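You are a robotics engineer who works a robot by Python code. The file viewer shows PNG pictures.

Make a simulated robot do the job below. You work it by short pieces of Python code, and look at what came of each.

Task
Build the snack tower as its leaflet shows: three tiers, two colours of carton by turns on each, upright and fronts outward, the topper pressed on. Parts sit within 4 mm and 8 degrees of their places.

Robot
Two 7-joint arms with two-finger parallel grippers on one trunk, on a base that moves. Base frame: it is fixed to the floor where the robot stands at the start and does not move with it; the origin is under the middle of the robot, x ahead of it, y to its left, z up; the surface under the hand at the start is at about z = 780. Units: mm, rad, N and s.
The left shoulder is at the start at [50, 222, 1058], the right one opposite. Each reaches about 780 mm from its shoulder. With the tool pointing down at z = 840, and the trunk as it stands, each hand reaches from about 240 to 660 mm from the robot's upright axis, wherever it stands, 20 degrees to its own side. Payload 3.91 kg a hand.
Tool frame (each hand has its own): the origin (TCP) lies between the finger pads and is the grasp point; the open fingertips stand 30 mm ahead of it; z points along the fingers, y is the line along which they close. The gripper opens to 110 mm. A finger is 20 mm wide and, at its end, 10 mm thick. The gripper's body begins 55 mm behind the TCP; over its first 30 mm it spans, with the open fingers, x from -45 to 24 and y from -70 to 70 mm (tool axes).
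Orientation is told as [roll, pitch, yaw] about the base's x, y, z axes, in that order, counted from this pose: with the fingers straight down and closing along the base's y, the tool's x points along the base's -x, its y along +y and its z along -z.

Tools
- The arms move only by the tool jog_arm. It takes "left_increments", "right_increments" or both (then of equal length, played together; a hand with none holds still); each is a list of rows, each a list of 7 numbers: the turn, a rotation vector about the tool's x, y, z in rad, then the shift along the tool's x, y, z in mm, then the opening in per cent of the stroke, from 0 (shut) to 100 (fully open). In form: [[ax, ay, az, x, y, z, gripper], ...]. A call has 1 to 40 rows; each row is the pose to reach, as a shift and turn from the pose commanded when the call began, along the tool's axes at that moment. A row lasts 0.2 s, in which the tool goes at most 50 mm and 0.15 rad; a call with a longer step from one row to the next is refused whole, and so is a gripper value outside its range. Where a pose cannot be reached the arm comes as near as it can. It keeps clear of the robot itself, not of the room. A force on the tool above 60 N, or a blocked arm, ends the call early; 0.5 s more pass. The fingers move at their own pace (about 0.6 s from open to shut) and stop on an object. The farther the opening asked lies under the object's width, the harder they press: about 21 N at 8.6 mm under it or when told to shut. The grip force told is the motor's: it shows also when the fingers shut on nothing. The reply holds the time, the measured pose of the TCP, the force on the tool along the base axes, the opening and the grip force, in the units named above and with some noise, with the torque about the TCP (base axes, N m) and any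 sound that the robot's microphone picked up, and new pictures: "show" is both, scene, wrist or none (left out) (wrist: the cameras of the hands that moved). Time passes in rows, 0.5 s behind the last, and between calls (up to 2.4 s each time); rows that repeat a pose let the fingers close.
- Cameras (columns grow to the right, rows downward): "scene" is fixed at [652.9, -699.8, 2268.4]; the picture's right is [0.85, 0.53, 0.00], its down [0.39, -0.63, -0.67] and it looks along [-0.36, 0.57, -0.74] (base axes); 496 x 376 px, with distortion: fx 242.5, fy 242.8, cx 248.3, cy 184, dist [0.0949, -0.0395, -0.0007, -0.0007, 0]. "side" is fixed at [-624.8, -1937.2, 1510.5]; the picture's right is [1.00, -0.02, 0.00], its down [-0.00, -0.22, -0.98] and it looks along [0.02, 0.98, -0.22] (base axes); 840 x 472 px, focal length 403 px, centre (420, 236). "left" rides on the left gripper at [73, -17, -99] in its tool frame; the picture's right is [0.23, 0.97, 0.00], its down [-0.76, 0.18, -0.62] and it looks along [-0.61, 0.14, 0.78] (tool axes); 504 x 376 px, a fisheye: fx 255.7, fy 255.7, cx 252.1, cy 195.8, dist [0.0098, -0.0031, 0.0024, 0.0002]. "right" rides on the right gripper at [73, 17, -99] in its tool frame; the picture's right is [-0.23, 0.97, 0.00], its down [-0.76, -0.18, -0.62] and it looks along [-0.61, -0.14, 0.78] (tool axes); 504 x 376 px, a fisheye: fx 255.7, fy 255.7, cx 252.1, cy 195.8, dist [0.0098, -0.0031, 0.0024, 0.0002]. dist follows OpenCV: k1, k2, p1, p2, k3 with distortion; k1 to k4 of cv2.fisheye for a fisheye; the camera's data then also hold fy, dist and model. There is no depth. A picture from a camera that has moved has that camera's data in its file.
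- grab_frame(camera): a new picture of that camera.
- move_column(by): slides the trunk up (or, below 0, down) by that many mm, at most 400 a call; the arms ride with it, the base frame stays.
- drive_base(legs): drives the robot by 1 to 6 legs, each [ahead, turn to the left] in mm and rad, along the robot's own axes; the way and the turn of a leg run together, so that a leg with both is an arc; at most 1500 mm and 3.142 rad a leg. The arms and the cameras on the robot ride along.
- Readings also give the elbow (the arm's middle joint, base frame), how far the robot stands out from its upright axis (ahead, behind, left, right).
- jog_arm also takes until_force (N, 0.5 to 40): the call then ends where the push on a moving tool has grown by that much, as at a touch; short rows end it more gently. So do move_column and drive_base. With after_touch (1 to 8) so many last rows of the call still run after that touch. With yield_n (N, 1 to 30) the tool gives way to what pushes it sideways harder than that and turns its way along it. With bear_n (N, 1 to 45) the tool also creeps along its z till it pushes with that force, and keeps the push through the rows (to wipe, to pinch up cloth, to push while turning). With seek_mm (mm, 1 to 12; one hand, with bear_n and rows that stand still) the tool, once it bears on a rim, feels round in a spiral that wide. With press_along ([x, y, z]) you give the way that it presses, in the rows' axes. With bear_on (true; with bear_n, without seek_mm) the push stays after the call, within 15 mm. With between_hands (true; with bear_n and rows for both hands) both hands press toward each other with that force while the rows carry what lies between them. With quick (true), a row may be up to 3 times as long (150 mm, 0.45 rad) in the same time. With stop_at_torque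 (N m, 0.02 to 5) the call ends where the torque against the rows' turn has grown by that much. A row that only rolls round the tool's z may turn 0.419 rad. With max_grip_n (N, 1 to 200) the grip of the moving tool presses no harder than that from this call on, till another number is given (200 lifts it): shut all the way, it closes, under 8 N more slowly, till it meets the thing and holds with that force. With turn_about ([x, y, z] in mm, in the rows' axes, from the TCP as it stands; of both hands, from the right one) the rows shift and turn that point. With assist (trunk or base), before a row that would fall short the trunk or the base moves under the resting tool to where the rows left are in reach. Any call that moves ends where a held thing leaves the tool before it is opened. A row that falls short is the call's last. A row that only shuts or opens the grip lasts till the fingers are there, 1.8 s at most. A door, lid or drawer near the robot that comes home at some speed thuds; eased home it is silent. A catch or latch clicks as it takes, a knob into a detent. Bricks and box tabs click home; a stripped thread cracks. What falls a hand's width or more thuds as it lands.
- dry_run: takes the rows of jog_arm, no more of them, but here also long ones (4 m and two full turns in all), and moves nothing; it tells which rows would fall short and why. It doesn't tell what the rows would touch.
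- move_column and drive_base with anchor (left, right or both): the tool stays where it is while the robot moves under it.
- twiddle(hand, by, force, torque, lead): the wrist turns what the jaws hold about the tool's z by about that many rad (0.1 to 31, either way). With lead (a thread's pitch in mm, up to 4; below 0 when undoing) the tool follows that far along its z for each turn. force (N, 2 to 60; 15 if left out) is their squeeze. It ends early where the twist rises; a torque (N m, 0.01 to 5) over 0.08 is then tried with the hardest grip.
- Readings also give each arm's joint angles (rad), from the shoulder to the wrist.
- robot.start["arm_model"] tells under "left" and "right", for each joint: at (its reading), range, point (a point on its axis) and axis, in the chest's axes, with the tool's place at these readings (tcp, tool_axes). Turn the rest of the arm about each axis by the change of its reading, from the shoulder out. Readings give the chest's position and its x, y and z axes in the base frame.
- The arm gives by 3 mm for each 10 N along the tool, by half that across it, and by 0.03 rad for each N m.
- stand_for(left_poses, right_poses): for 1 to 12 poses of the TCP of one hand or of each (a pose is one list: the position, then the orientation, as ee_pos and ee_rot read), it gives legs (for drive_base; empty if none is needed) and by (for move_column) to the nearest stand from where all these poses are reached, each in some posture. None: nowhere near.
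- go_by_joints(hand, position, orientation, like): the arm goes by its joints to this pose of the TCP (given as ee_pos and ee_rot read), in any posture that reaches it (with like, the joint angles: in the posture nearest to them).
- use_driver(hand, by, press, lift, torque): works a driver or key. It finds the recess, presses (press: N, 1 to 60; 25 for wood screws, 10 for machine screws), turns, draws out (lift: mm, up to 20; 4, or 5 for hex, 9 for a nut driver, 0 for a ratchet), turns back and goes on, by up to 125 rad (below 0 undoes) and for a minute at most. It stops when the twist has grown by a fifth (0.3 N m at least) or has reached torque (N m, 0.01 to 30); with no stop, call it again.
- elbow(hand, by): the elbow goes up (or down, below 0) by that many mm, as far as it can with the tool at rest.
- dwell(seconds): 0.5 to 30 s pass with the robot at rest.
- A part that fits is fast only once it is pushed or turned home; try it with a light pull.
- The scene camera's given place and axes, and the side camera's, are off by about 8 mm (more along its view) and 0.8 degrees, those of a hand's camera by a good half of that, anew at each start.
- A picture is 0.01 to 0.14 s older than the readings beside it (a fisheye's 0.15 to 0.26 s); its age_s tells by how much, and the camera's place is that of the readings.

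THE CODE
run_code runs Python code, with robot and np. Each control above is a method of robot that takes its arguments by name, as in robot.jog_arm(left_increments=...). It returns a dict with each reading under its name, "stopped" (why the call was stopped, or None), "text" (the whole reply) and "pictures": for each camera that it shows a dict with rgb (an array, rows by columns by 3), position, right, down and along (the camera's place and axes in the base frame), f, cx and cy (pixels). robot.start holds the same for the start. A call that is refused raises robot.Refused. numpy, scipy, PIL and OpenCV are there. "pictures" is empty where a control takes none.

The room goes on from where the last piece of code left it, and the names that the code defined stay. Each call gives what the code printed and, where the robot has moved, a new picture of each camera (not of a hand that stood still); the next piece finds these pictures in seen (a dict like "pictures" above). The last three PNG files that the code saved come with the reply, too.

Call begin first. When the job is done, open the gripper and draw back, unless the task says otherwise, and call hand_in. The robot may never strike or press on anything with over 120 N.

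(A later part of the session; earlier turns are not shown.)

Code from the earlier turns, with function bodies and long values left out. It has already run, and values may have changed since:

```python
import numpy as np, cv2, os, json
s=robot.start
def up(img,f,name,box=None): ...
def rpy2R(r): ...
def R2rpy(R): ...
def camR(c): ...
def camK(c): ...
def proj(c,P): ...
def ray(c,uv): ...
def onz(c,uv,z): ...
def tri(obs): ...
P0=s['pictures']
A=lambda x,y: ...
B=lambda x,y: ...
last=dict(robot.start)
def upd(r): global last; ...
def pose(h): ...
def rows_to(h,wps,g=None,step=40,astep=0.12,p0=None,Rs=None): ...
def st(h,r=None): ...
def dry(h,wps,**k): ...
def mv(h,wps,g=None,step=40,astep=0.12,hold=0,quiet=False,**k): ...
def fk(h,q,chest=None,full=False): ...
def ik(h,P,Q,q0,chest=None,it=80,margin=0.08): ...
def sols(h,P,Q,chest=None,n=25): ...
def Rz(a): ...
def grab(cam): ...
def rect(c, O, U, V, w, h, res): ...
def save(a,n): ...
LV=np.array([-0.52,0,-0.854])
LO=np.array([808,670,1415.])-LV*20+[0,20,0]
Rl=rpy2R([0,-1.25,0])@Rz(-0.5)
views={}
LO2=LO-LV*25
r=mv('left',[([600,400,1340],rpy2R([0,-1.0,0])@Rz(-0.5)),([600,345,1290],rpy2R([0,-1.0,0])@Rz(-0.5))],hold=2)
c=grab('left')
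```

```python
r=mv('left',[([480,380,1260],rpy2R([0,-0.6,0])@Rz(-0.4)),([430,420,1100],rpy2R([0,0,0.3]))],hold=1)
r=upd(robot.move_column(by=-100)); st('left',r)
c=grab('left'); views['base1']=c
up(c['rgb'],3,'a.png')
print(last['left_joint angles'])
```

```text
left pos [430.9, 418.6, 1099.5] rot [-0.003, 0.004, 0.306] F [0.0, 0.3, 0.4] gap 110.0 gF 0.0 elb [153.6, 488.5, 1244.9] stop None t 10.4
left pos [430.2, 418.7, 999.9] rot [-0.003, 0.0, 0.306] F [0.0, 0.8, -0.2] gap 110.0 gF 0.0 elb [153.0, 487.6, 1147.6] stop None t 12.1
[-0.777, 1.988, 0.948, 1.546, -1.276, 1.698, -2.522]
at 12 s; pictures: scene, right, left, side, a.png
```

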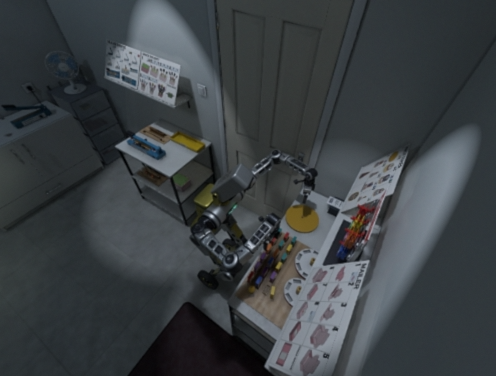

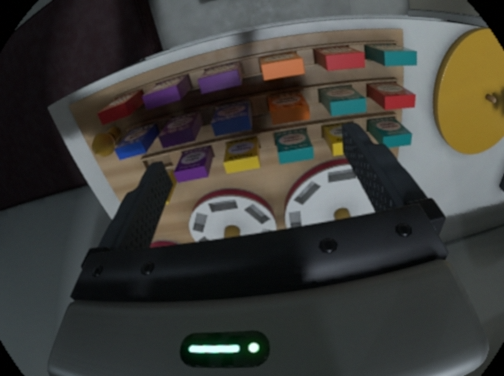

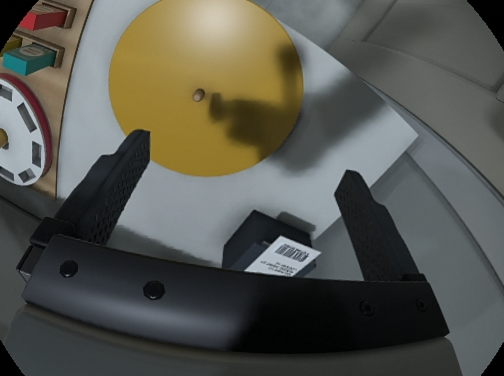

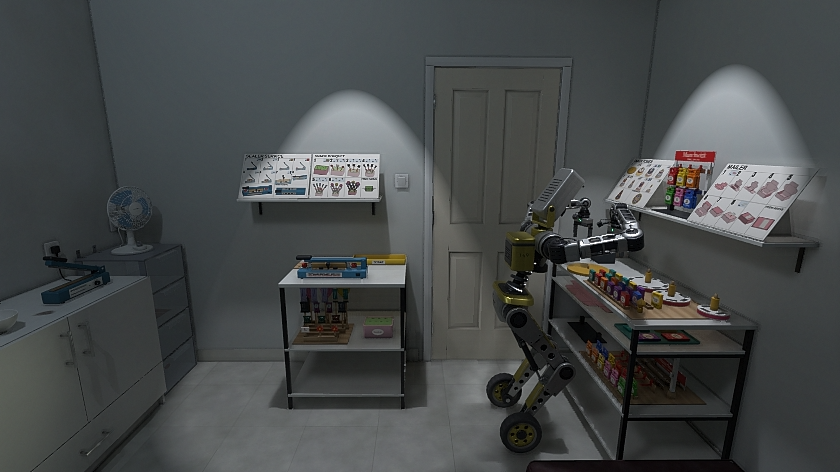

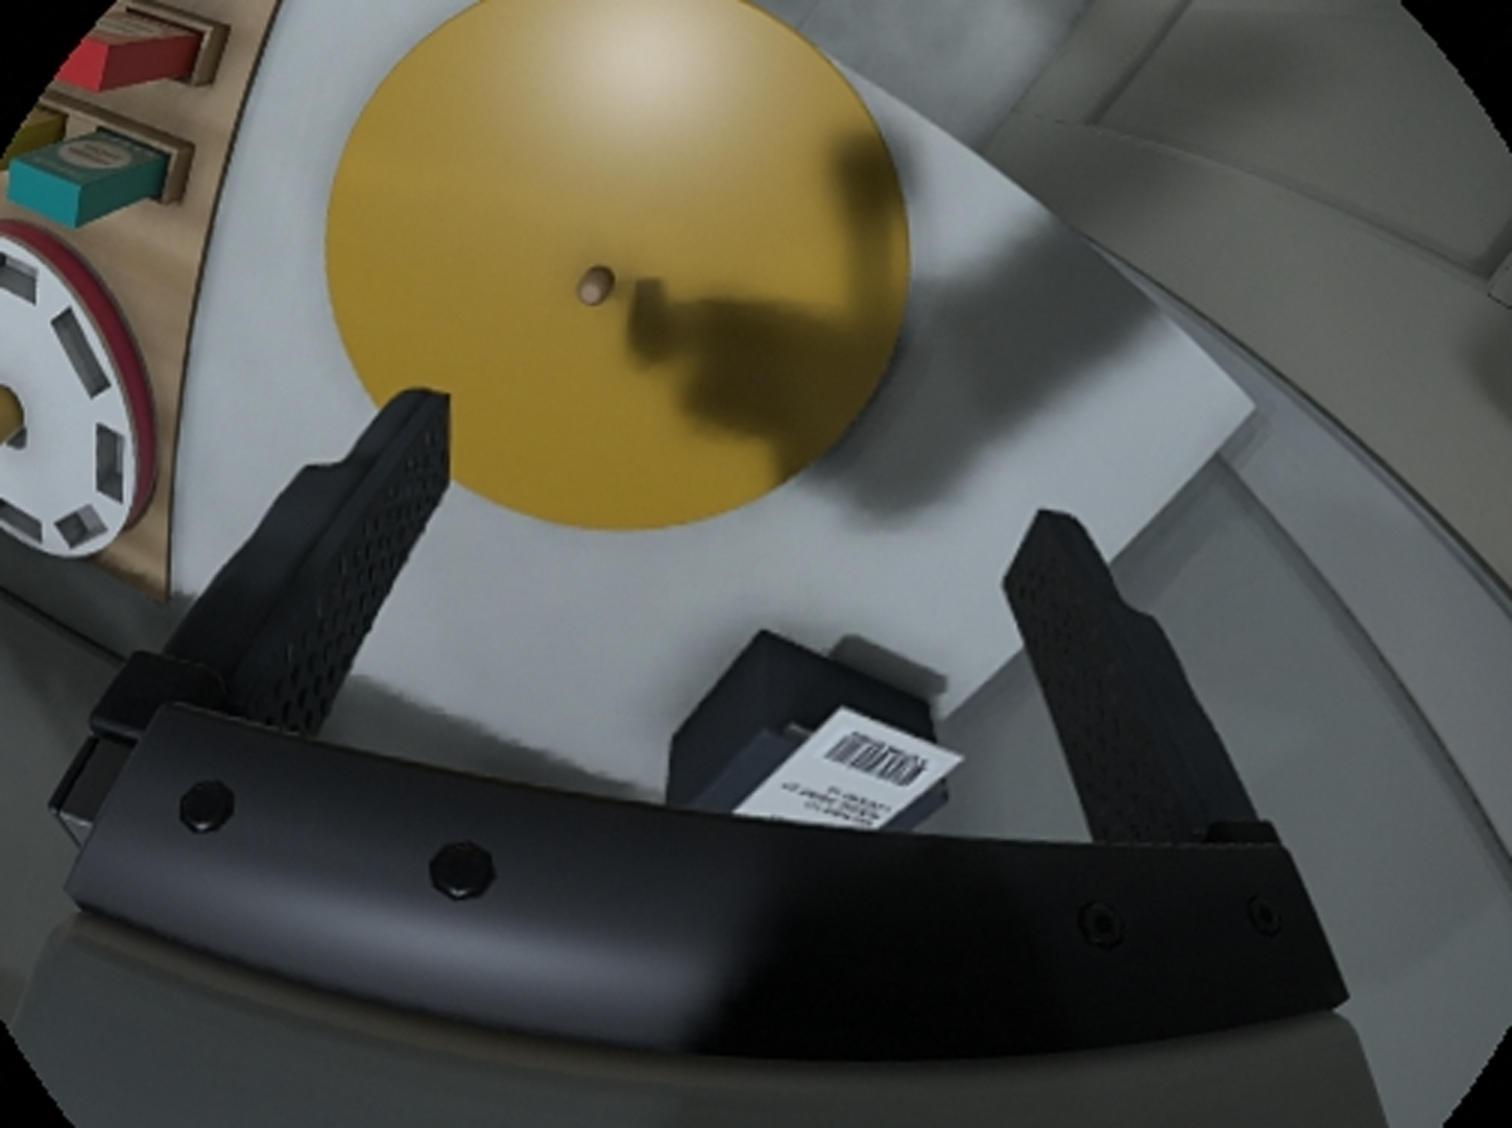

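```python
import time
for i in range(5):
    r=robot.grab_frame(camera='right'); c=r['pictures']['right']
    print(r.get('right_ee_pos'),r.get('right_ee_rot'),c['position'],c['along'].round(4).tolist(),r.get('clock'))
print(r.keys()); print(r['text'])
r=robot.dwell(seconds=0.5); print(r['text'])
```

```text
None None [ 329.2  -14.9 1128.5] [0.6072, -0.1408, -0.782] None
None None [ 329.2  -14.9 1128.5] [0.6072, -0.1408, -0.782] None
None None [ 329.2  -14.9 1128.5] [0.6072, -0.1408, -0.782] None
None None [ 329.2  -14.9 1128.5] [0.6072, -0.1408, -0.782] None
None None [ 329.2  -14.9 1128.5] [0.6072, -0.1408, -0.782] None
dict_keys(['stopped', 'text', 'taken', 'pictures'])
taken
clock: 12.7
left_ee_pos: [429.3, 418.3, 998.6]
left_ee_rot: [-0.002, 0.002, 0.306]
left_contact_force: [-0.3, 0.8, -0.5]
left_mean force: [-0.1, -0.09, -0.09]
left_moment: [0.01, -0.04, 0.01]
left_finger_gap: 110.0
left_grasp_force: 0.1
left_joint angles: [-0.778, 1.988, 0.948, 1.546, -1.276, 1.696, -2.522]
left_elbow: [153.0, 487.6, 1147.6]
right_ee_pos: [401.7, -31.2, 1029.4]
right_ee_rot: [0.001, -0.002, 0.0]
right_contact_force: [-0.5, 0.4, 1.2]
right_mean force: [0.0, 0.13, -0.04]
right_moment: [0.01, 0.02, 0.03]
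right_finger_gap: 110.1
right_grasp_force: 0.0
right_joint angles: [1.805, 0.316, -1.328, 1.625, -1.321, 1.868, -1.768]
right_elbow: [330.0, -295.6, 1130.4]
trunk travel left (down, up): [-300.0, 182.0]
robot x, y, heading: [-2.2, -1.5, -0.007]
stands out: [478.0, 293.0, 552.0, 359.0]
chest position: [-0.6, -0.5, 1058.5]
chest axes: [[1.0, 0.0, 0.0], [0.0, 1.0, 0.0], [0.0, 0.0, 1.0]]
at 13 s; pictures: scene, side
```

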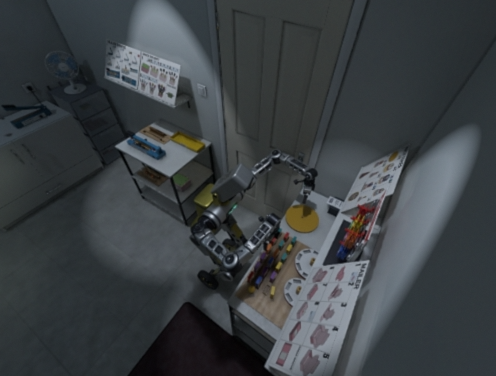

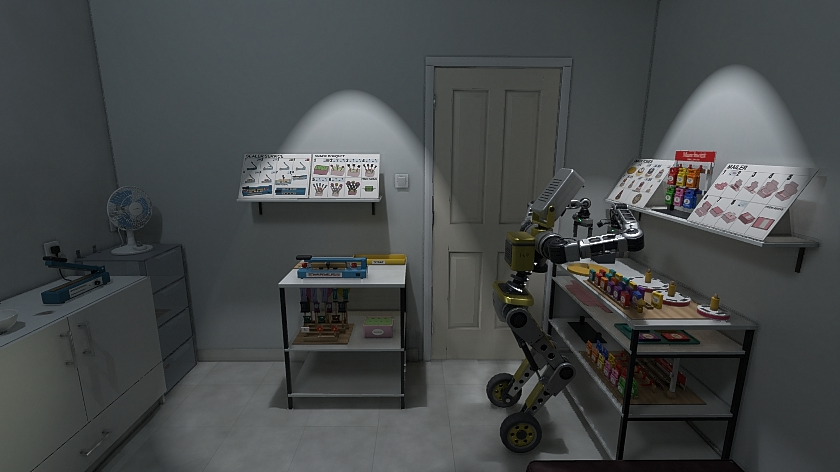

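```python
def orth(M):
    u,_,v=np.linalg.svd(M); return u@v
HE={}
for h in('left','right'):
    c=P0[h]; Rt=rpy2R(s[h+'_ee_rot']); pt=np.array(s[h+'_ee_pos'])
    HE[h]=(Rt.T@(c['position']-pt),orth(camR(c)@Rt)); print(h,HE[h][0],HE[h][1].round(4).tolist())
HE0=dict(HE)
def avgpose(h,n=4):
    ps=[];Rs=[];Fs=[]
    for i in range(n):
        r=upd(robot.dwell(seconds=0.5)); p,R=pose(h); ps.append(p); Rs.append(R); Fs.append(r[h+'_mean force'])
    p=np.mean(ps,0); R=orth(np.mean(Rs,0))
    last[h+'_ee_pos']=p.round(2).tolist(); last[h+'_ee_rot']=R2rpy(R).round(4).tolist(); last[h+'_mean force']=np.mean(Fs,0).round(2).tolist()
    return p,R
def setcam(c,he=None):
    t,M=he or HE[c['hand']]; c['position']=c['tp']+c['tR']@t; W=M@c['tR'].T
    c['right'],c['down'],c['along']=W; return c
def shot(h,name=None,n=4):
    p,R=avgpose(h,n)
    c=dict(robot.grab_frame(camera=h)['pictures'][h]); c['tp']=p;c['tR']=R;c['hand']=h; c['gap']=last[h+'_finger_gap']
    setcam(c)
    if name: views[name]=c
    return c
def mosaic(ims,name,cols=2,f=1.5):
    ims=[cv2.resize(i,None,fx=f,fy=f,interpolation=cv2.INTER_CUBIC) for i in ims]
    while len(ims)%cols: ims.append(ims[0]*0)
    save(np.vstack([np.hstack(ims[i:i+cols]) for i in range(0,len(ims),cols)]),name)
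RP=[([470,-20,960],[0,0,0]),([490,-130,950],[0,0,-0.3]),([490,-250,950],[0,0,0.3]),([520,-220,960],[0,-0.35,0]),([470,-150,960],[0.3,-0.1,-0.9]),([470,-230,950],[-0.25,0,0.9])]
for p,o in RP: 
    q,e,pts=ik('right',np.array(p,float),rpy2R(o),last['right_joint angles']); print(q.round(2).tolist(),round(e,4),pts[3],pts[5])
```

```text
left [  73.   -17.3 -100.7] [[0.2256, 0.9742, -0.0015], [-0.7632, 0.1758, -0.6218], [-0.6055, 0.1414, 0.7832]]
right [ 73.7  15.8 -98.1] [[-0.2279, 0.9737, 0.0019], [-0.7629, -0.1773, -0.6218], [-0.6051, -0.1432, 0.7832]]
[1.68, 0.23, -1.42, 1.39, -1.49, 1.76, -1.97] 0.0 [ 341.3 -272.3 1094.4] [ 470.  -20. 1150.]
[1.66, 0.52, -1.43, 1.49, -1.51, 1.76, -1.86] 0.0 [ 316.1 -353.7 1084.6] [ 490. -130. 1140.]
[1.61, 0.8, -1.36, 1.54, -1.55, 1.81, -2.7] 0.0 [ 269.6 -423.5 1071.5] [ 490. -250. 1140.]
[1.63, 0.82, -1.39, 1.72, -1.77, 1.56, -2.27] 0.0 [ 265.  -428.1 1075.2] [ 454.8 -220.  1138.5]
[1.66, 0.77, -1.4, 1.88, -1.66, 1.54, -1.15] 0.0 [ 275.1 -416.4 1081.6] [ 414.8 -170.7 1140.6]
[2.21, 0.84, -2.12, 1.88, -1.5, 1.44, -2.92] 0.2226 [ 236.  -447.5 1118.6] [ 418.2 -224.4 1136.5]
at 13 s; pictures: none, as the robot has not moved
```

```python
RP[5]=([470,-230,950],[-0.3,0,0.4])
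ims=[]
for i,(p,o) in enumerate(RP):
    mv('right',[(p,rpy2R(o))]); ims.append(shot('right',f'r{i}')['rgb'])
mosaic(ims[:4],'a.png'); mosaic(ims[4:],'b.png')
```

```text
right pos [469.8, -19.2, 959.0] rot [-0.001, 0.004, 0.001] F [0.3, 0.5, -0.1] gap 110.1 gF 0.1 elb [338.8, -275.4, 1114.4] stop None t 13.7
right pos [492.7, -130.6, 948.7] rot [-0.003, 0.004, -0.3] F [-0.2, 0.2, 0.6] gap 110.1 gF 0.0 elb [313.9, -355.0, 1106.1] stop None t 16.8
right pos [491.4, -250.9, 950.5] rot [-0.001, -0.007, 0.294] F [0.0, 1.7, -0.1] gap 110.1 gF 0.0 elb [262.1, -424.1, 1095.6] stop None t 20.3
right pos [517.9, -218.6, 960.5] rot [0.001, -0.348, 0.005] F [0.7, 0.1, 0.3] gap 110.1 gF 0.0 elb [259.8, -429.8, 1095.0] stop None t 23.5
right pos [470.1, -150.3, 958.7] rot [0.298, -0.1, -0.909] F [-0.2, 0.2, -0.1] gap 110.1 gF 0.0 elb [273.2, -417.8, 1094.3] stop None t 27.5
right pos [469.1, -229.8, 951.4] rot [-0.3, -0.004, 0.406] F [0.3, -0.6, 0.6] gap 110.1 gF 0.1 elb [275.3, -411.8, 1110.5] stop None t 32.4
at 34 s; pictures: scene, right, side, a.png, b.png
```

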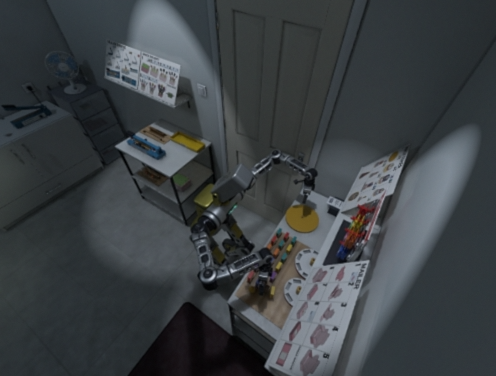

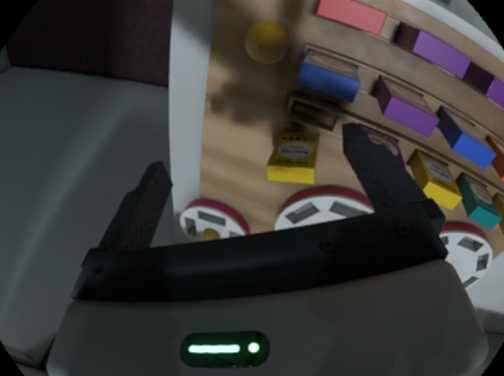

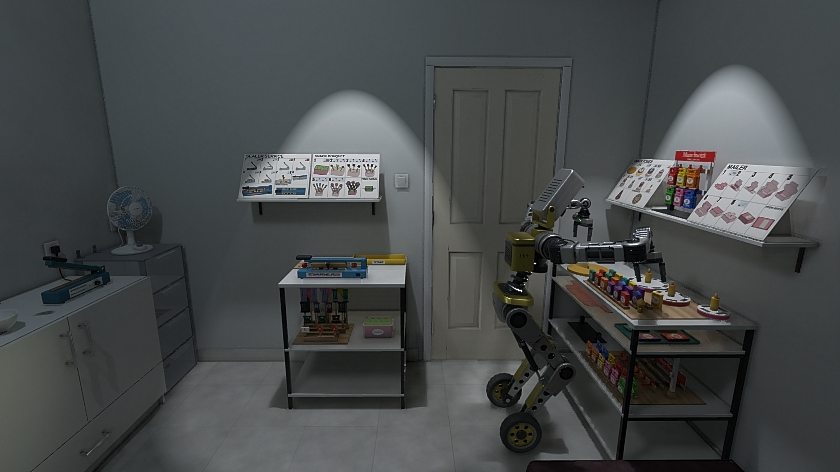

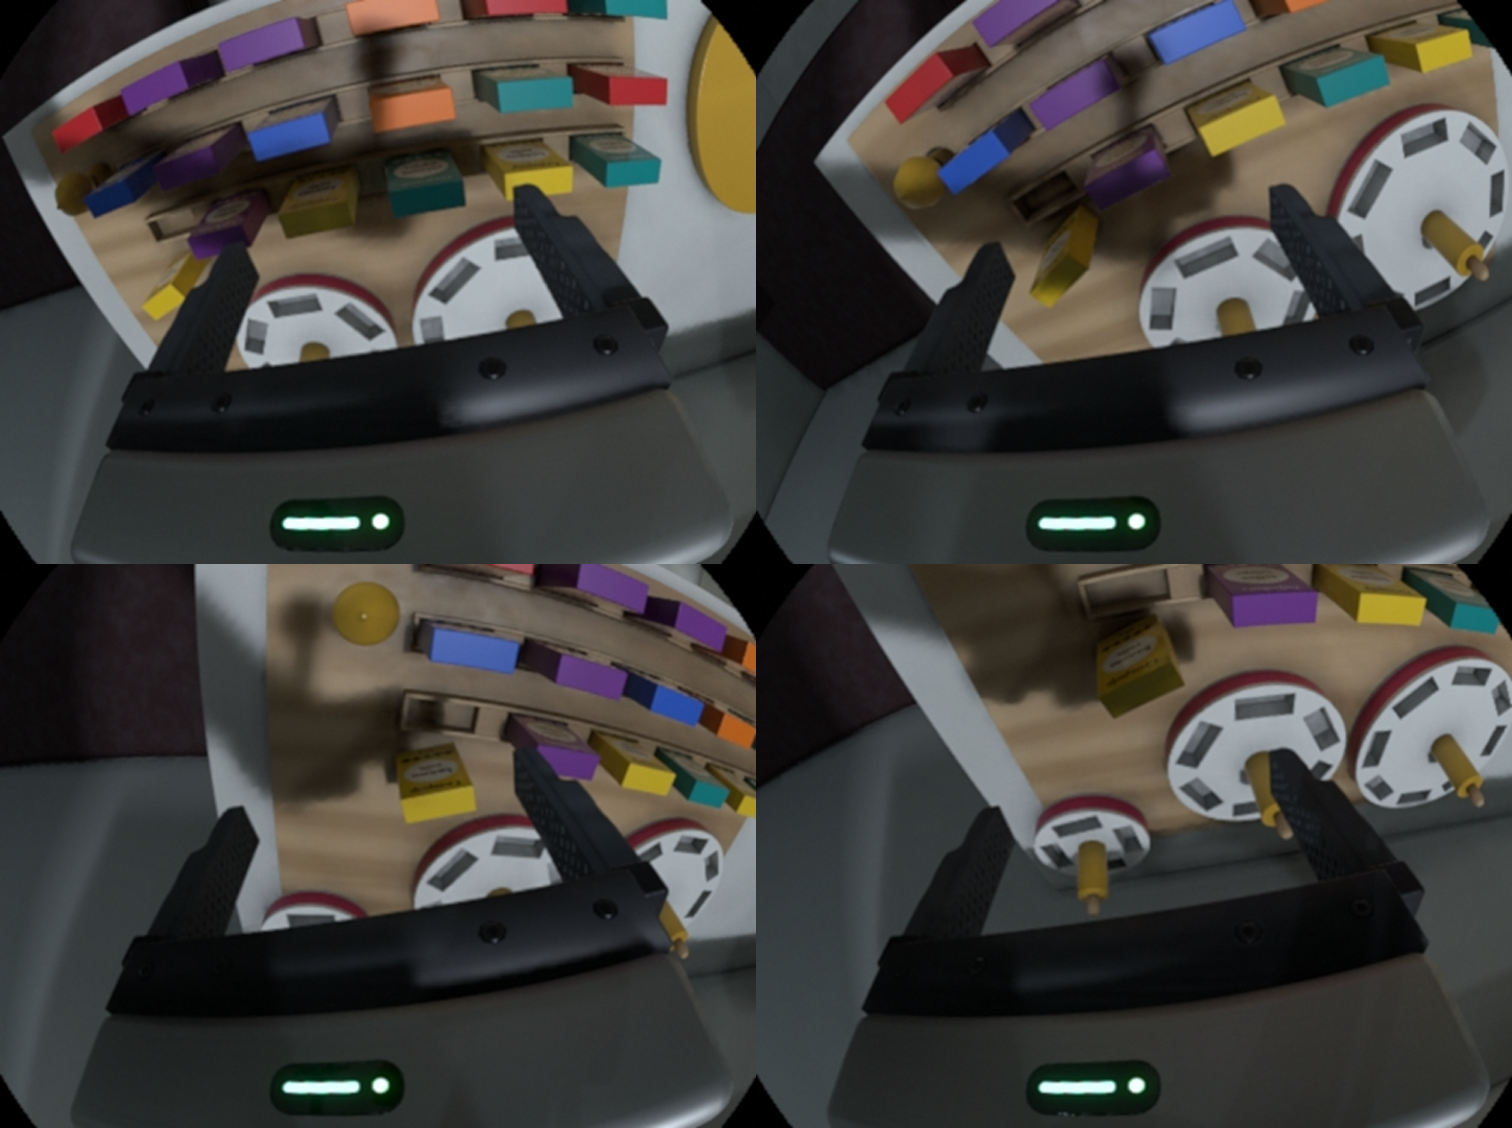

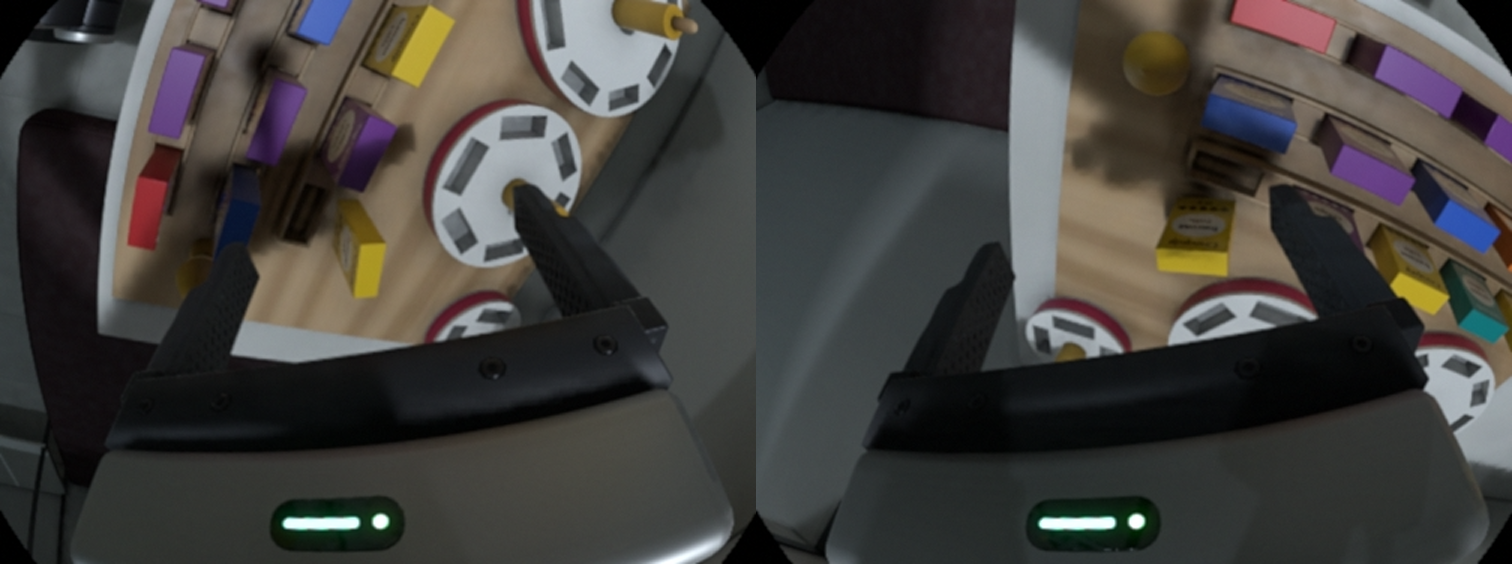

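```python
HE['left']=(np.array([73.,-17,-99]),HE['left'][1]); HE['right']=(np.array([73.,17,-99]),HE['right'][1]); HE0=dict(HE)
mv('right',[([380,-420,1000],rpy2R([0,0,-0.5]))])
LP=[([470,330,940],[0,0,0]),([450,150,950],[0,0,0]),([450,0,950],[0,0,-0.3]),([470,-80,950],[0,0,-0.6]),([560,80,950],[0,-0.3,-0.3]),([480,120,950],[0,0,-1.57]),([420,80,950],[0,0,-2.6]),([450,350,930],[0,0,-1.57])]
q=last['left_joint angles']
for p,o in LP: 
    q,e,pts=ik('left',np.array(p,float),rpy2R(o),q); print(q.round(2).tolist(),round(e,4),pts[3],pts[5])
```

```text
right pos [380.2, -420.5, 998.5] rot [0.004, -0.001, -0.503] F [-0.4, 0.4, -0.7] gap 110.1 gF 0.2 elb [127.8, -510.3, 1082.3] stop None t 36.5
[-0.97, 2.19, 0.96, 1.58, -1.24, 1.47, -2.63] 0.0 [ 210.7  454.8 1153.1] [ 470.  330. 1130.]
[-1.07, 2.49, 1.19, 1.75, -1.2, 1.43, -2.15] 0.0339 [ 270.5  389.5 1168.8] [ 442.8  159.6 1140.8]
[-1.07, 2.49, 1.28, 1.94, -1.21, 1.25, -2.24] 0.3993 [ 270.   389.  1170.4] [ 390.8  128.1 1145. ]
[-1.07, 2.49, 1.29, 1.97, -1.22, 1.14, -2.5] 0.6312 [ 269.9  389.  1170.6] [ 382.8  124.5 1145. ]
[-1.07, 2.49, 1.15, 1.72, -1.4, 1.06, -2.43] 0.2575 [ 270.7  389.7 1168.1] [ 451.2  167.3 1132.7]
[-1.07, 2.49, 1.21, 2.18, -1.57, 1.27, -2.92] 0.5249 [ 270.4  389.4 1169.2] [ 333.6  115.3 1104.2]
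[-0.64, 2.49, 0.25, 2.37, -2.78, 0.04, -2.92] 0.8407 [ 189.6  401.8 1250.4] [ 301.2  257.7 1026.6]
[-0.5, 2.49, -0.35, 1.92, -2.78, -0.36, -2.58] 0.5748 [ 178.4  409.7 1250.7] [ 347.8  435.9 1018.4]
at 36 s; pictures: scene, right, side
```

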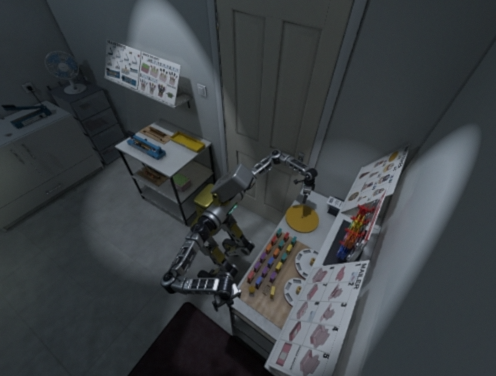

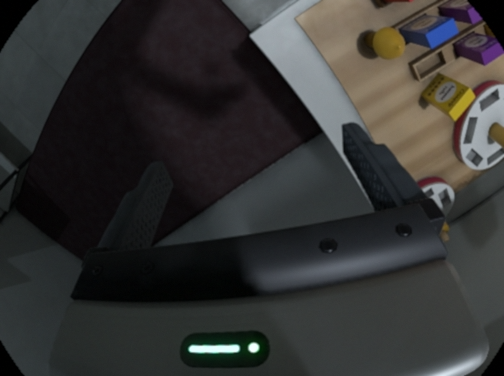

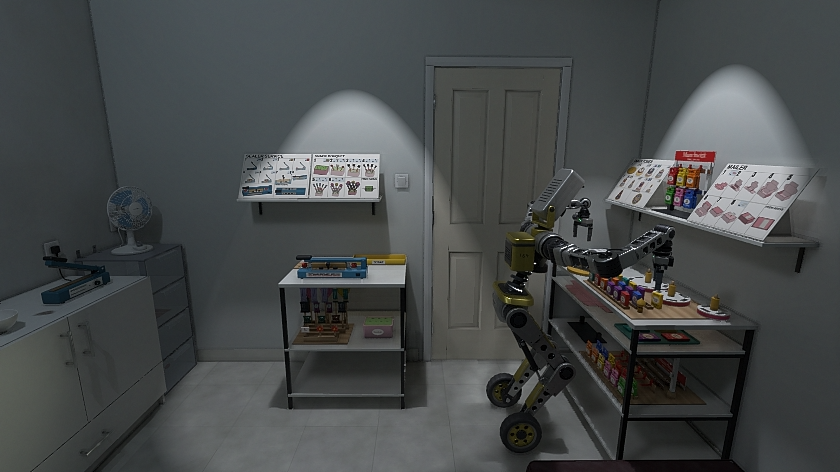

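```python
for P in([445,372,860],[445,372,1000],[400,0,850],[400,-200,850],[620,60,850]):
    print(P)
    S=sols('left',P,rpy2R([0,0,0]),n=40)
    S=[x for x in S if x[0][0]>0.8]
    S.sort(key=lambda x:(np.sign(x[0][5]),x[1][2]))
    for q,e in S[::2]: print('  ',np.round(q,2).tolist(),e)
```

```text
[445, 372, 860]
   [0.85, 1.0, -0.59, 1.67, 1.22, -1.93, 0.42] [188.8 466.7 956.4]
   [0.87, 1.02, -0.64, 1.67, 1.24, -1.9, 0.43] [187.8 469.7 962.6]
   [2.12, -0.24, 2.32, 1.67, -2.14, -1.0, -1.05] [ 307.1  165.1 1196.7]
   [1.03, 1.1, -0.87, 1.67, -1.79, 1.79, -2.68] [184.2 480.6 990.8]
   [2.05, 1.11, -2.23, 1.67, -1.38, 1.33, -2.67] [ 185.9  482.  1114. ]
   [2.13, -0.22, 2.35, 1.67, 0.97, 0.98, 2.11] [ 305.4  170.1 1201.9]
   [2.17, -0.19, 2.41, 1.67, 0.9, 0.93, 2.15] [ 301.7  180.2 1211.3]
[445, 372, 1000]
   [1.99, 1.11, -1.69, 1.57, 1.76, -1.82, 0.47] [ 188.1  480.5 1115.3]
   [1.81, 1.11, -1.46, 1.57, -1.46, 1.9, -2.66] [ 194.9  480.5 1094.9]
   [2.15, 1.09, -1.92, 1.57, -1.31, 1.74, -2.69] [ 182.2  478.3 1135.4]
   [2.22, 1.08, -2.01, 1.57, -1.28, 1.71, -2.7] [ 179.9  476.6 1144.1]
   [2.48, 0.98, -2.41, 1.57, -1.12, 1.55, -2.76] [ 170.8  462.3 1187.2]
   [2.52, -0.12, 2.48, 1.57, 0.49, 1.16, 2.42] [ 235.6  199.9 1289.4]
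[400, 0, 850]
   [1.19, 0.21, -1.19, 1.71, 1.22, -1.9, 1.37] [326.7 265.9 954.7]
   [1.36, 0.26, -1.38, 1.71, 1.38, -1.73, 1.42] [337.  278.7 998.7]
   [1.52, 0.27, -1.57, 1.71, 1.52, -1.56, 1.44] [ 341.7  282.7 1042.8]
   [1.18, 0.2, -1.18, 1.71, -1.93, 1.91, -1.78] [325.9 264.8 952.1]
   [1.19, 0.21, -1.19, 1.71, -1.92, 1.9, -1.77] [326.7 265.9 954.6]
   [1.58, 0.27, -1.64, 1.71, -1.57, 1.51, -1.7] [ 342.2  282.3 1058.1]
   [2.24, -0.07, -2.42, 1.71, -0.75, 0.81, -2.03] [ 291.5  189.5 1228.8]
[400, -200, 850]
[620, 60, 850]
at 36 s; pictures: none, as the robot has not moved
```

```python
from PIL import ImageDraw
def top(c,x0,x1,y0,y1,z,res,grid=None):
    # picture: up=+x, right=-y
    im=rect(c,[x1,y1,z],[0,-1,0],[-1,0,0],y1-y0,x1-x0,res).copy()
    if grid:
        for x in np.arange(np.ceil(x0/grid)*grid,x1,grid):
            v=int((x1-x)*res); cv2.line(im,(0,v),(12,v),(0,255,0),1); cv2.putText(im,str(int(x)),(14,v+4),0,0.4,(0,255,0),1)
            for y in np.arange(np.ceil(y0/grid)*grid,y1,grid): cv2.circle(im,(int((y1-y)*res),v),1,(0,255,0),-1)
        for y in np.arange(np.ceil(y0/grid)*grid,y1,grid):
            u=int((y1-y)*res); cv2.line(im,(u,0),(u,12),(0,255,0),1); cv2.putText(im,str(int(y)),(u-12,25),0,0.4,(0,255,0),1)
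    return im
for k in views:
    if 'tp' in views[k]: setcam(views[k])
print('yellow top corner',tri([(views['r2'],(408/1.5,(821-564)/1.5)),(views['r3'],((1114-756)/1.5,(716-564)/1.5)),(views['r4'],(356/1.5,297/1.5))]))
print('pins',tri([(views['r1'],((1484-756)/1.5,273/1.5)),(views['r3'],((1479-756)/1.5,(801-564)/1.5)),(views['r4'],(692/1.5,27/1.5))]))
print('pins',tri([(views['r2'],(683/1.5,(952-564)/1.5)),(views['r3'],((1286-756)/1.5,(833-564)/1.5))]))
save(np.vstack([top(views['r_hi0'],300,800,-400,520,845,1.6,50),top(views['r3'],450,800,-400,520,800,1.6,50)]),'a.png')
```

```text
yellow top corner (array([ 534.5, -228.6,  858.8]), [5.6, 5.0, 7.9])
pins (array([658.2,  74. , 877.7]), [1.0, 1.0, 0.2])
pins (array([ 462.7, -188.4, 1007.5]), [21.0, 33.1])
at 36 s; pictures: a.png
```

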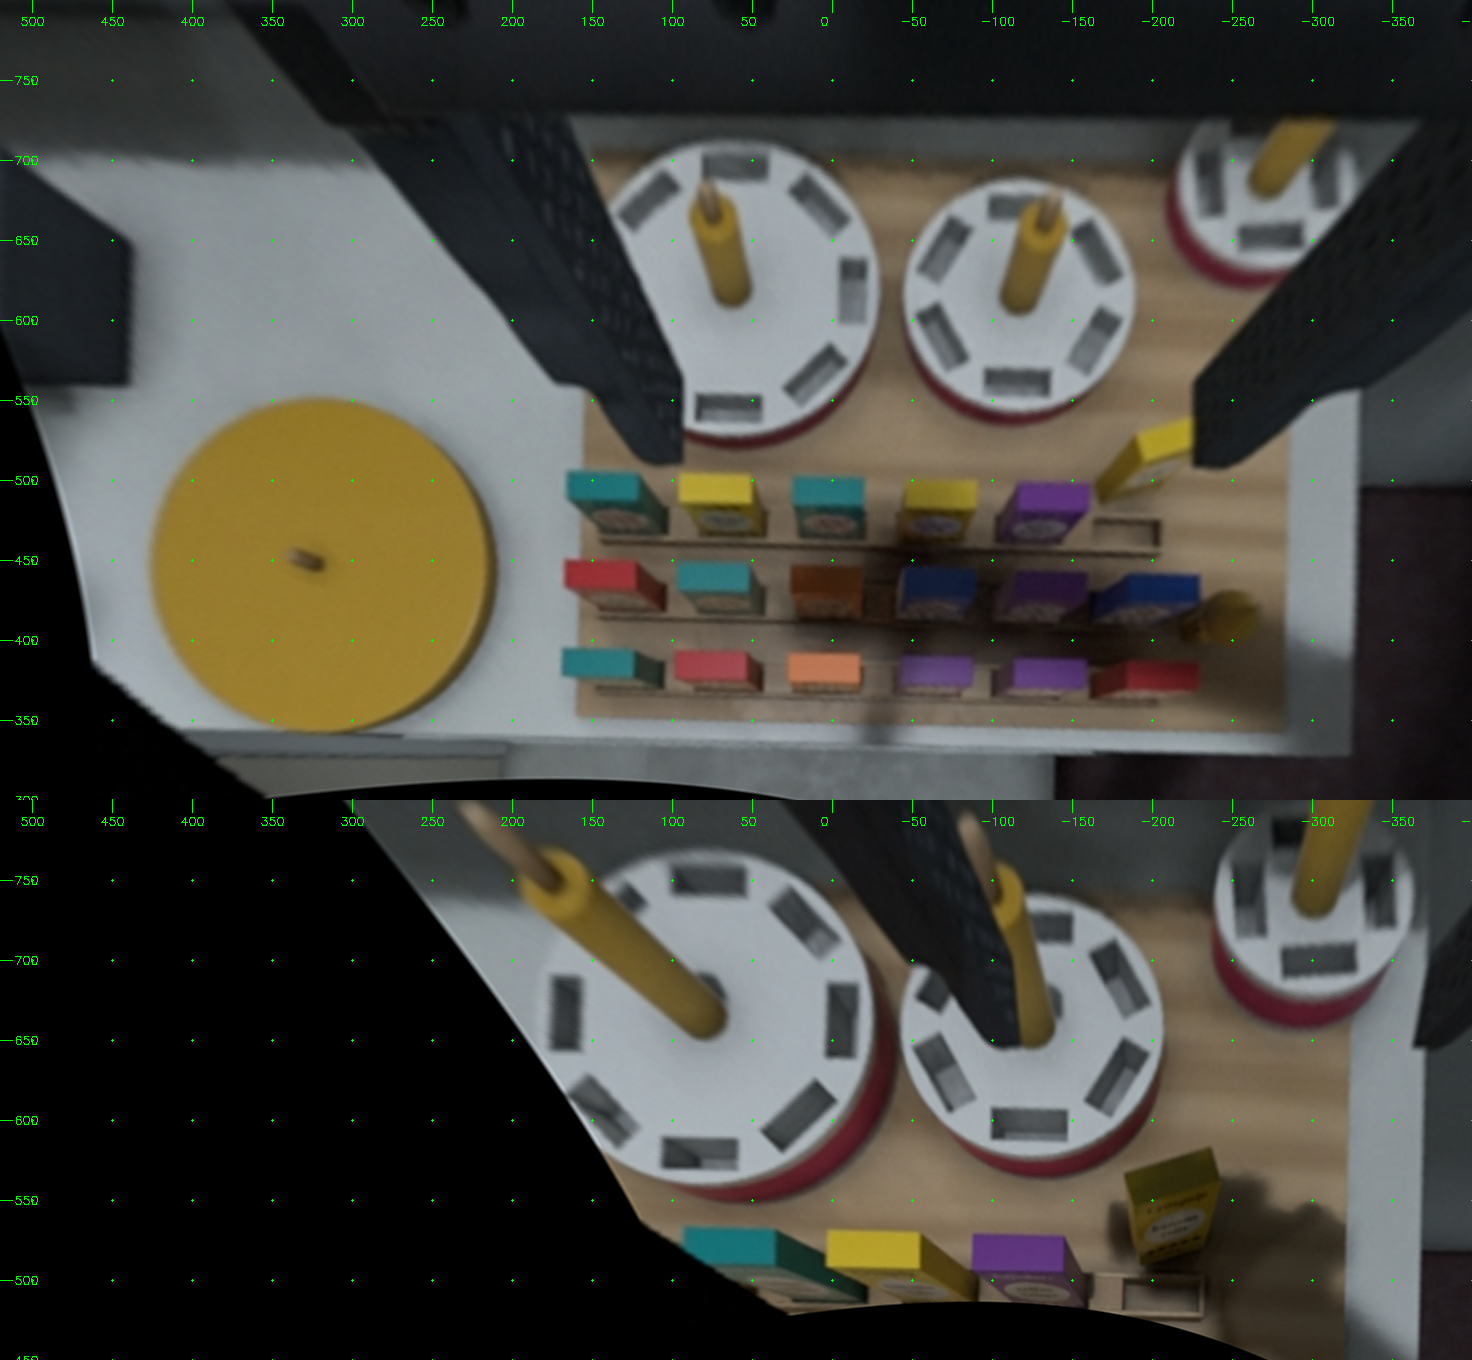

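```python
sc=seen['scene']; sd=seen['side']
print('maroon corner z450',onz(sc,[(187,303),(135,376),(265,372)],450),onz(sc,[(187,303),(135,376),(265,372)],600))
print('wheel',tri([(sc,(208,279)),(sd,(521,433))]))
up(sd['rgb'],4,'a.png',(440,250,780,472))
def reach(h,P,o,chest,q0s):
    best=None
    for q0 in q0s:
        q,e,pts=ik(h,np.array(P,float),rpy2R(o),q0,chest,margin=0.1)
        if e<1e-3: return q,pts[3]
    return None
Q0=[[1.52,0.27,-1.57,1.71,1.52,-1.56,1.44],[2.0,1.0,-1.9,1.6,1.7,-1.6,0.4],[2.2,0,-2.3,1.3,2.2,-1,1.2]]
for bx,by,hd in[(70,0,0),(70,-120,0),(80,-170,0),(70,-220,0),(60,-100,-0.2)]:
    ch=(np.array([bx,by,1100.]),Rz(hd)); print('stand',bx,by,hd)
    for P in([385,-205,850],[495,-205,850],[535,-215,850],[405,-265,830],[660,74,850],[655,-125,850],[730,-300,850],[385,145,850],[530,372,850],[447,457,850],[510,435,850],[447,414,1080]):
        a=reach('left',P,[0,0,0],ch,Q0); print('   ',P,None if a is None else (a[0].round(2).tolist(),a[1]))
```

```text
maroon corner z450 [[  10.1 -468.8  450. ]
 [  18.8 -908.8  450. ]
 [ 645.1 -503.7  450. ]] [[  63.2 -487.9  600. ]
 [  71.1 -891.6  600. ]
 [ 645.7 -519.9  600. ]]
wheel (array([ -86.6, -186. ,   97.4]), [0.4, 0.7])
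stand 70 0 0
    [385, -205, 850] None
    [495, -205, 850] None
    [535, -215, 850] None
    [405, -265, 830] None
    [660, 74, 850] ([1.46, 0.08, -1.58, 0.71, 1.52, -1.48, 0.63], array([ 416.6,  226.7, 1068. ]))
    [655, -125, 850] None
    [730, -300, 850] None
    [385, 145, 850] ([1.44, 0.83, -1.67, 2.28, 1.38, -1.48, 1.46], array([ 334.1,  427.7, 1069.3]))
    [530, 372, 850] ([1.45, 1.12, -1.61, 1.58, 1.52, -1.43, 0.46], array([ 266.3,  481.6, 1082.1]))
    [447, 457, 850] ([1.45, 1.47, -1.63, 1.75, 1.53, -1.39, 0.28], array([ 169.4,  516.3, 1092.6]))
    [510, 435, 850] ([1.45, 1.25, -1.61, 1.54, 1.54, -1.41, 0.29], array([ 232.1,  498.3, 1085.7]))
    [447, 414, 1080] ([2.51, 1.28, -2.13, 1.71, 1.86, -1.88, 0.4], array([ 188.9,  502.4, 1175.6]))
stand 70 -120 0
    [385, -205, 850] ([1.44, -0.0, -1.65, 1.73, 1.43, -1.51, 1.74], array([ 414.9,   81.4, 1060. ]))
    [495, -205, 850] ([1.45, -0.04, -1.62, 1.31, 1.46, -1.5, 1.36], array([ 414.4,   71.3, 1063.2]))
    [535, -215, 850] ([1.45, -0.13, -1.61, 1.06, 1.48, -1.49, 1.19], array([ 410.5,   44.3, 1064.3]))
    [405, -265, 830] ([1.4, -0.2, -1.67, 1.41, 1.42, -1.48, 1.63], array([ 403. ,   22.2, 1049.9]))
    [660, 74, 850] ([1.47, 0.39, -1.58, 0.91, 1.53, -1.47, 0.52], array([ 401. ,  197.9, 1070. ]))
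    [655, -125, 850] ([1.46, -0.24, -1.58, 0.33, 1.52, -1.48, 0.57], array([ 402.8,   12.7, 1068.5]))
    [730, -300, 850] None
    [385, 145, 850] ([1.43, 1.27, -1.67, 2.3, 1.39, -1.43, 1.04], array([ 224.7,  381.1, 1083.7]))
    [530, 372, 850] ([1.45, 1.2, -1.61, 1.28, 1.57, -1.42, 0.07], array([ 244.7,  372.8, 1084.2]))
    [447, 457, 850] ([1.45, 1.47, -1.64, 1.33, 1.6, -1.39, -0.14], array([ 169.7,  396.3, 1092.5]))
    [510, 435, 850] ([1.45, 1.26, -1.61, 1.13, 1.6, -1.41, -0.13], array([ 230.5,  378.9, 1085.4]))
    [447, 414, 1080] ([2.73, 1.28, -2.47, 1.35, 1.78, -1.86, -0.04], array([ 173.4,  383.8, 1182.8]))
stand 80 -170 0
    [385, -205, 850] ([1.44, 0.16, -1.66, 1.93, 1.41, -1.51, 1.78], array([ 424.3,   80.3, 1059.8]))
    [495, -205, 850] ([1.45, 0.14, -1.62, 1.53, 1.46, -1.5, 1.4], array([ 425.3,   74.2, 1063.6]))
    [535, -215, 850] ([1.45, 0.06, -1.61, 1.31, 1.47, -1.49, 1.25], array([ 426.2,   51.3, 1064.2]))
    [405, -265, 830] ([1.41, -0.04, -1.68, 1.65, 1.4, -1.48, 1.7], array([ 422.5,   21.6, 1049.6]))
    [660, 74, 850] ([1.46, 0.53, -1.58, 1.0, 1.53, -1.46, 0.47], array([ 395.5,  185.3, 1071.3]))
    [655, -125, 850] ([1.46, 0.06, -1.59, 0.78, 1.51, -1.48, 0.72], array([ 426.6,   49.3, 1067.6]))
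    [730, -300, 850] None
    [385, 145, 850] ([1.43, 1.45, -1.67, 2.29, 1.4, -1.41, 0.85], array([ 183.6,  345.5, 1090.5]))
    [530, 372, 850] ([1.45, 1.23, -1.61, 1.13, 1.6, -1.41, -0.09], array([ 248.6,  325.5, 1084.6]))
    [447, 457, 850] ([1.45, 1.45, -1.65, 1.12, 1.64, -1.39, -0.33], array([ 185.9,  345.1, 1091.5]))
    [510, 435, 850] ([1.44, 1.23, -1.62, 0.92, 1.64, -1.41, -0.32], array([ 246.1,  326.6, 1084.1]))
    [447, 414, 1080] ([-0.21, 2.04, 0.16, 1.17, 2.02, -1.68, -0.28], array([ 178.3,  316.5, 1229.7]))
stand 70 -220 0
    [385, -205, 850] ([1.44, 0.34, -1.66, 2.04, 1.4, -1.51, 1.71], array([ 404.8,   82.2, 1061.4]))
    [495, -205, 850] ([1.45, 0.29, -1.62, 1.62, 1.45, -1.49, 1.33], array([ 408.6,   69.3, 1065. ]))
    [535, -215, 850] ([1.46, 0.21, -1.61, 1.41, 1.47, -1.49, 1.2], array([ 413.1,   45.5, 1065.3]))
    [405, -265, 830] ([1.41, 0.13, -1.68, 1.79, 1.39, -1.48, 1.67], array([ 413.5,   21.9, 1050.5]))
    [660, 74, 850] ([1.46, 0.56, -1.58, 0.87, 1.54, -1.46, 0.31], array([ 381.5,  143. , 1071.7]))
    [655, -125, 850] ([1.46, 0.17, -1.58, 0.82, 1.52, -1.48, 0.65], array([ 415. ,   33. , 1068.2]))
    [730, -300, 850] None
    [385, 145, 850] ([1.44, 1.55, -1.66, 2.18, 1.44, -1.39, 0.65], array([ 147.1,  299.2, 1094.5]))
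    [530, 372, 850] ([1.44, 1.12, -1.6, 0.8, 1.63, -1.43, -0.33], array([ 266.4,  261.4, 1080.4]))
    [447, 457, 850] ([1.43, 1.29, -1.65, 0.71, 1.7, -1.41, -0.59], array([ 221.4,  282.3, 1084.4]))
    [510, 435, 850] ([1.42, 0.97, -1.6, 0.27, 1.69, -1.45, -0.7], array([ 303.7,  235.7, 1072.3]))
    [447, 414, 1080] ([2.35, 1.22, -2.09, 0.83, 1.6, -1.9, -0.46], array([ 211.6,  275.7, 1176.1]))
stand 60 -100 -0.2
    [385, -205, 850] ([1.44, 0.16, -1.64, 1.81, 1.43, -1.51, 1.86], array([ 447.1,   76.2, 1060.4]))
    [495, -205, 850] ([1.45, 0.17, -1.61, 1.44, 1.46, -1.5, 1.48], array([ 447.9,   78.8, 1064. ]))
    [535, -215, 850] ([1.45, 0.1, -1.6, 1.22, 1.48, -1.49, 1.32], array([ 445.2,   58.3, 1064.7]))
    [405, -265, 830] ([1.41, -0.03, -1.66, 1.49, 1.42, -1.48, 1.74], array([ 434.1,   20.6, 1050.5]))
    [660, 74, 850] ([1.46, 0.7, -1.58, 1.16, 1.53, -1.46, 0.66], array([ 422.1,  234.1, 1073.1]))
    [655, -125, 850] ([1.46, 0.15, -1.58, 0.79, 1.51, -1.48, 0.84], array([ 447.8,   74.2, 1067.8]))
    [730, -300, 850] None
    [385, 145, 850] None
    [530, 372, 850] ([1.45, 1.52, -1.64, 1.46, 1.59, -1.38, 0.14], array([ 247.1,  390.9, 1094.2]))
    [447, 457, 850] ([1.46, 1.78, -1.68, 1.48, 1.62, -1.35, -0.11], array([ 169.9,  405.7, 1102.6]))
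    [510, 435, 850] ([1.45, 1.58, -1.66, 1.32, 1.62, -1.37, -0.07], array([ 229.5,  396.2, 1096.1]))
    [447, 414, 1080] ([0.69, 1.86, -0.38, 1.49, 1.78, -1.91, 0.01], array([ 176.3,  396.6, 1171.1]))
at 36 s; pictures: a.png
```

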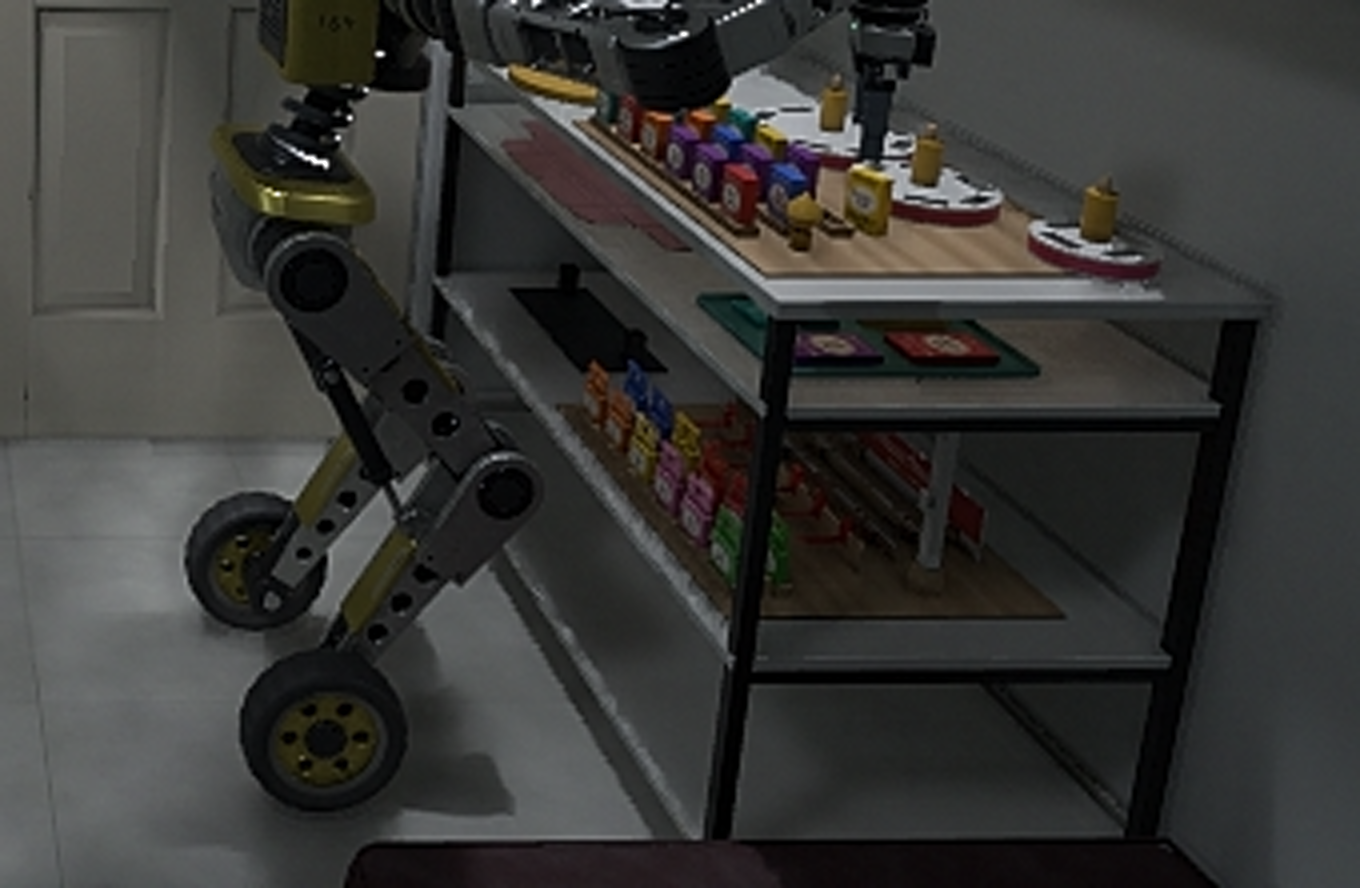

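```python
print('maroon corner',tri([(sc,(187,303)),(sd,(529,462))]))
print('maroon edge from hand cams',tri([(views['r2'],(196/1.5,(757-564)/1.5)),(views['r5'],((1008-756)/1.5,128/1.5))]))
r=upd(robot.drive_base(legs=[[-80,0],[0,0.4],[-420,0],[0,-0.4]])); print(r['text'])
```

```text
maroon corner (array([-107.4, -424.9,  133.4]), [0.9, 1.7])
maroon edge from hand cams (array([ 552.3, -429.8,  713.6]), [9.0, 8.4])
clock: 42.4
left_ee_pos: [-35.3, 257.6, 998.4]
left_ee_rot: [-0.001, 0.003, 0.31]
left_contact_force: [0.2, 0.1, 0.4]
left_moment: [-0.02, 0.0, 0.0]
left_finger_gap: 110.0
left_grasp_force: 0.0
left_joint angles: [-0.773, 1.991, 0.944, 1.541, -1.272, 1.7, -2.525]
left_elbow: [-313.1, 325.0, 1145.9]
right_ee_pos: [-81.5, -580.5, 998.5]
right_ee_rot: [-0.001, 0.001, -0.495]
right_contact_force: [0.0, -0.6, -0.8]
right_moment: [-0.03, -0.01, -0.01]
right_finger_gap: 110.1
right_grasp_force: 0.2
right_joint angles: [1.873, 1.365, -1.482, 1.751, -1.435, 1.939, -2.227]
right_elbow: [-334.4, -671.6, 1081.5]
trunk travel left (down, up): [-299.0, 183.0]
robot x, y, heading: [-463.9, -164.5, 0.003]
stands out: [478.0, 293.0, 551.0, 568.0]
chest position: [-462.6, -163.3, 1058.4]
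chest axes: [[1.0, 0.0056, 0.0001], [-0.0056, 1.0, 0.0], [-0.0001, 0.0, 1.0]]
at 42 s; pictures: scene, right, left, side
```

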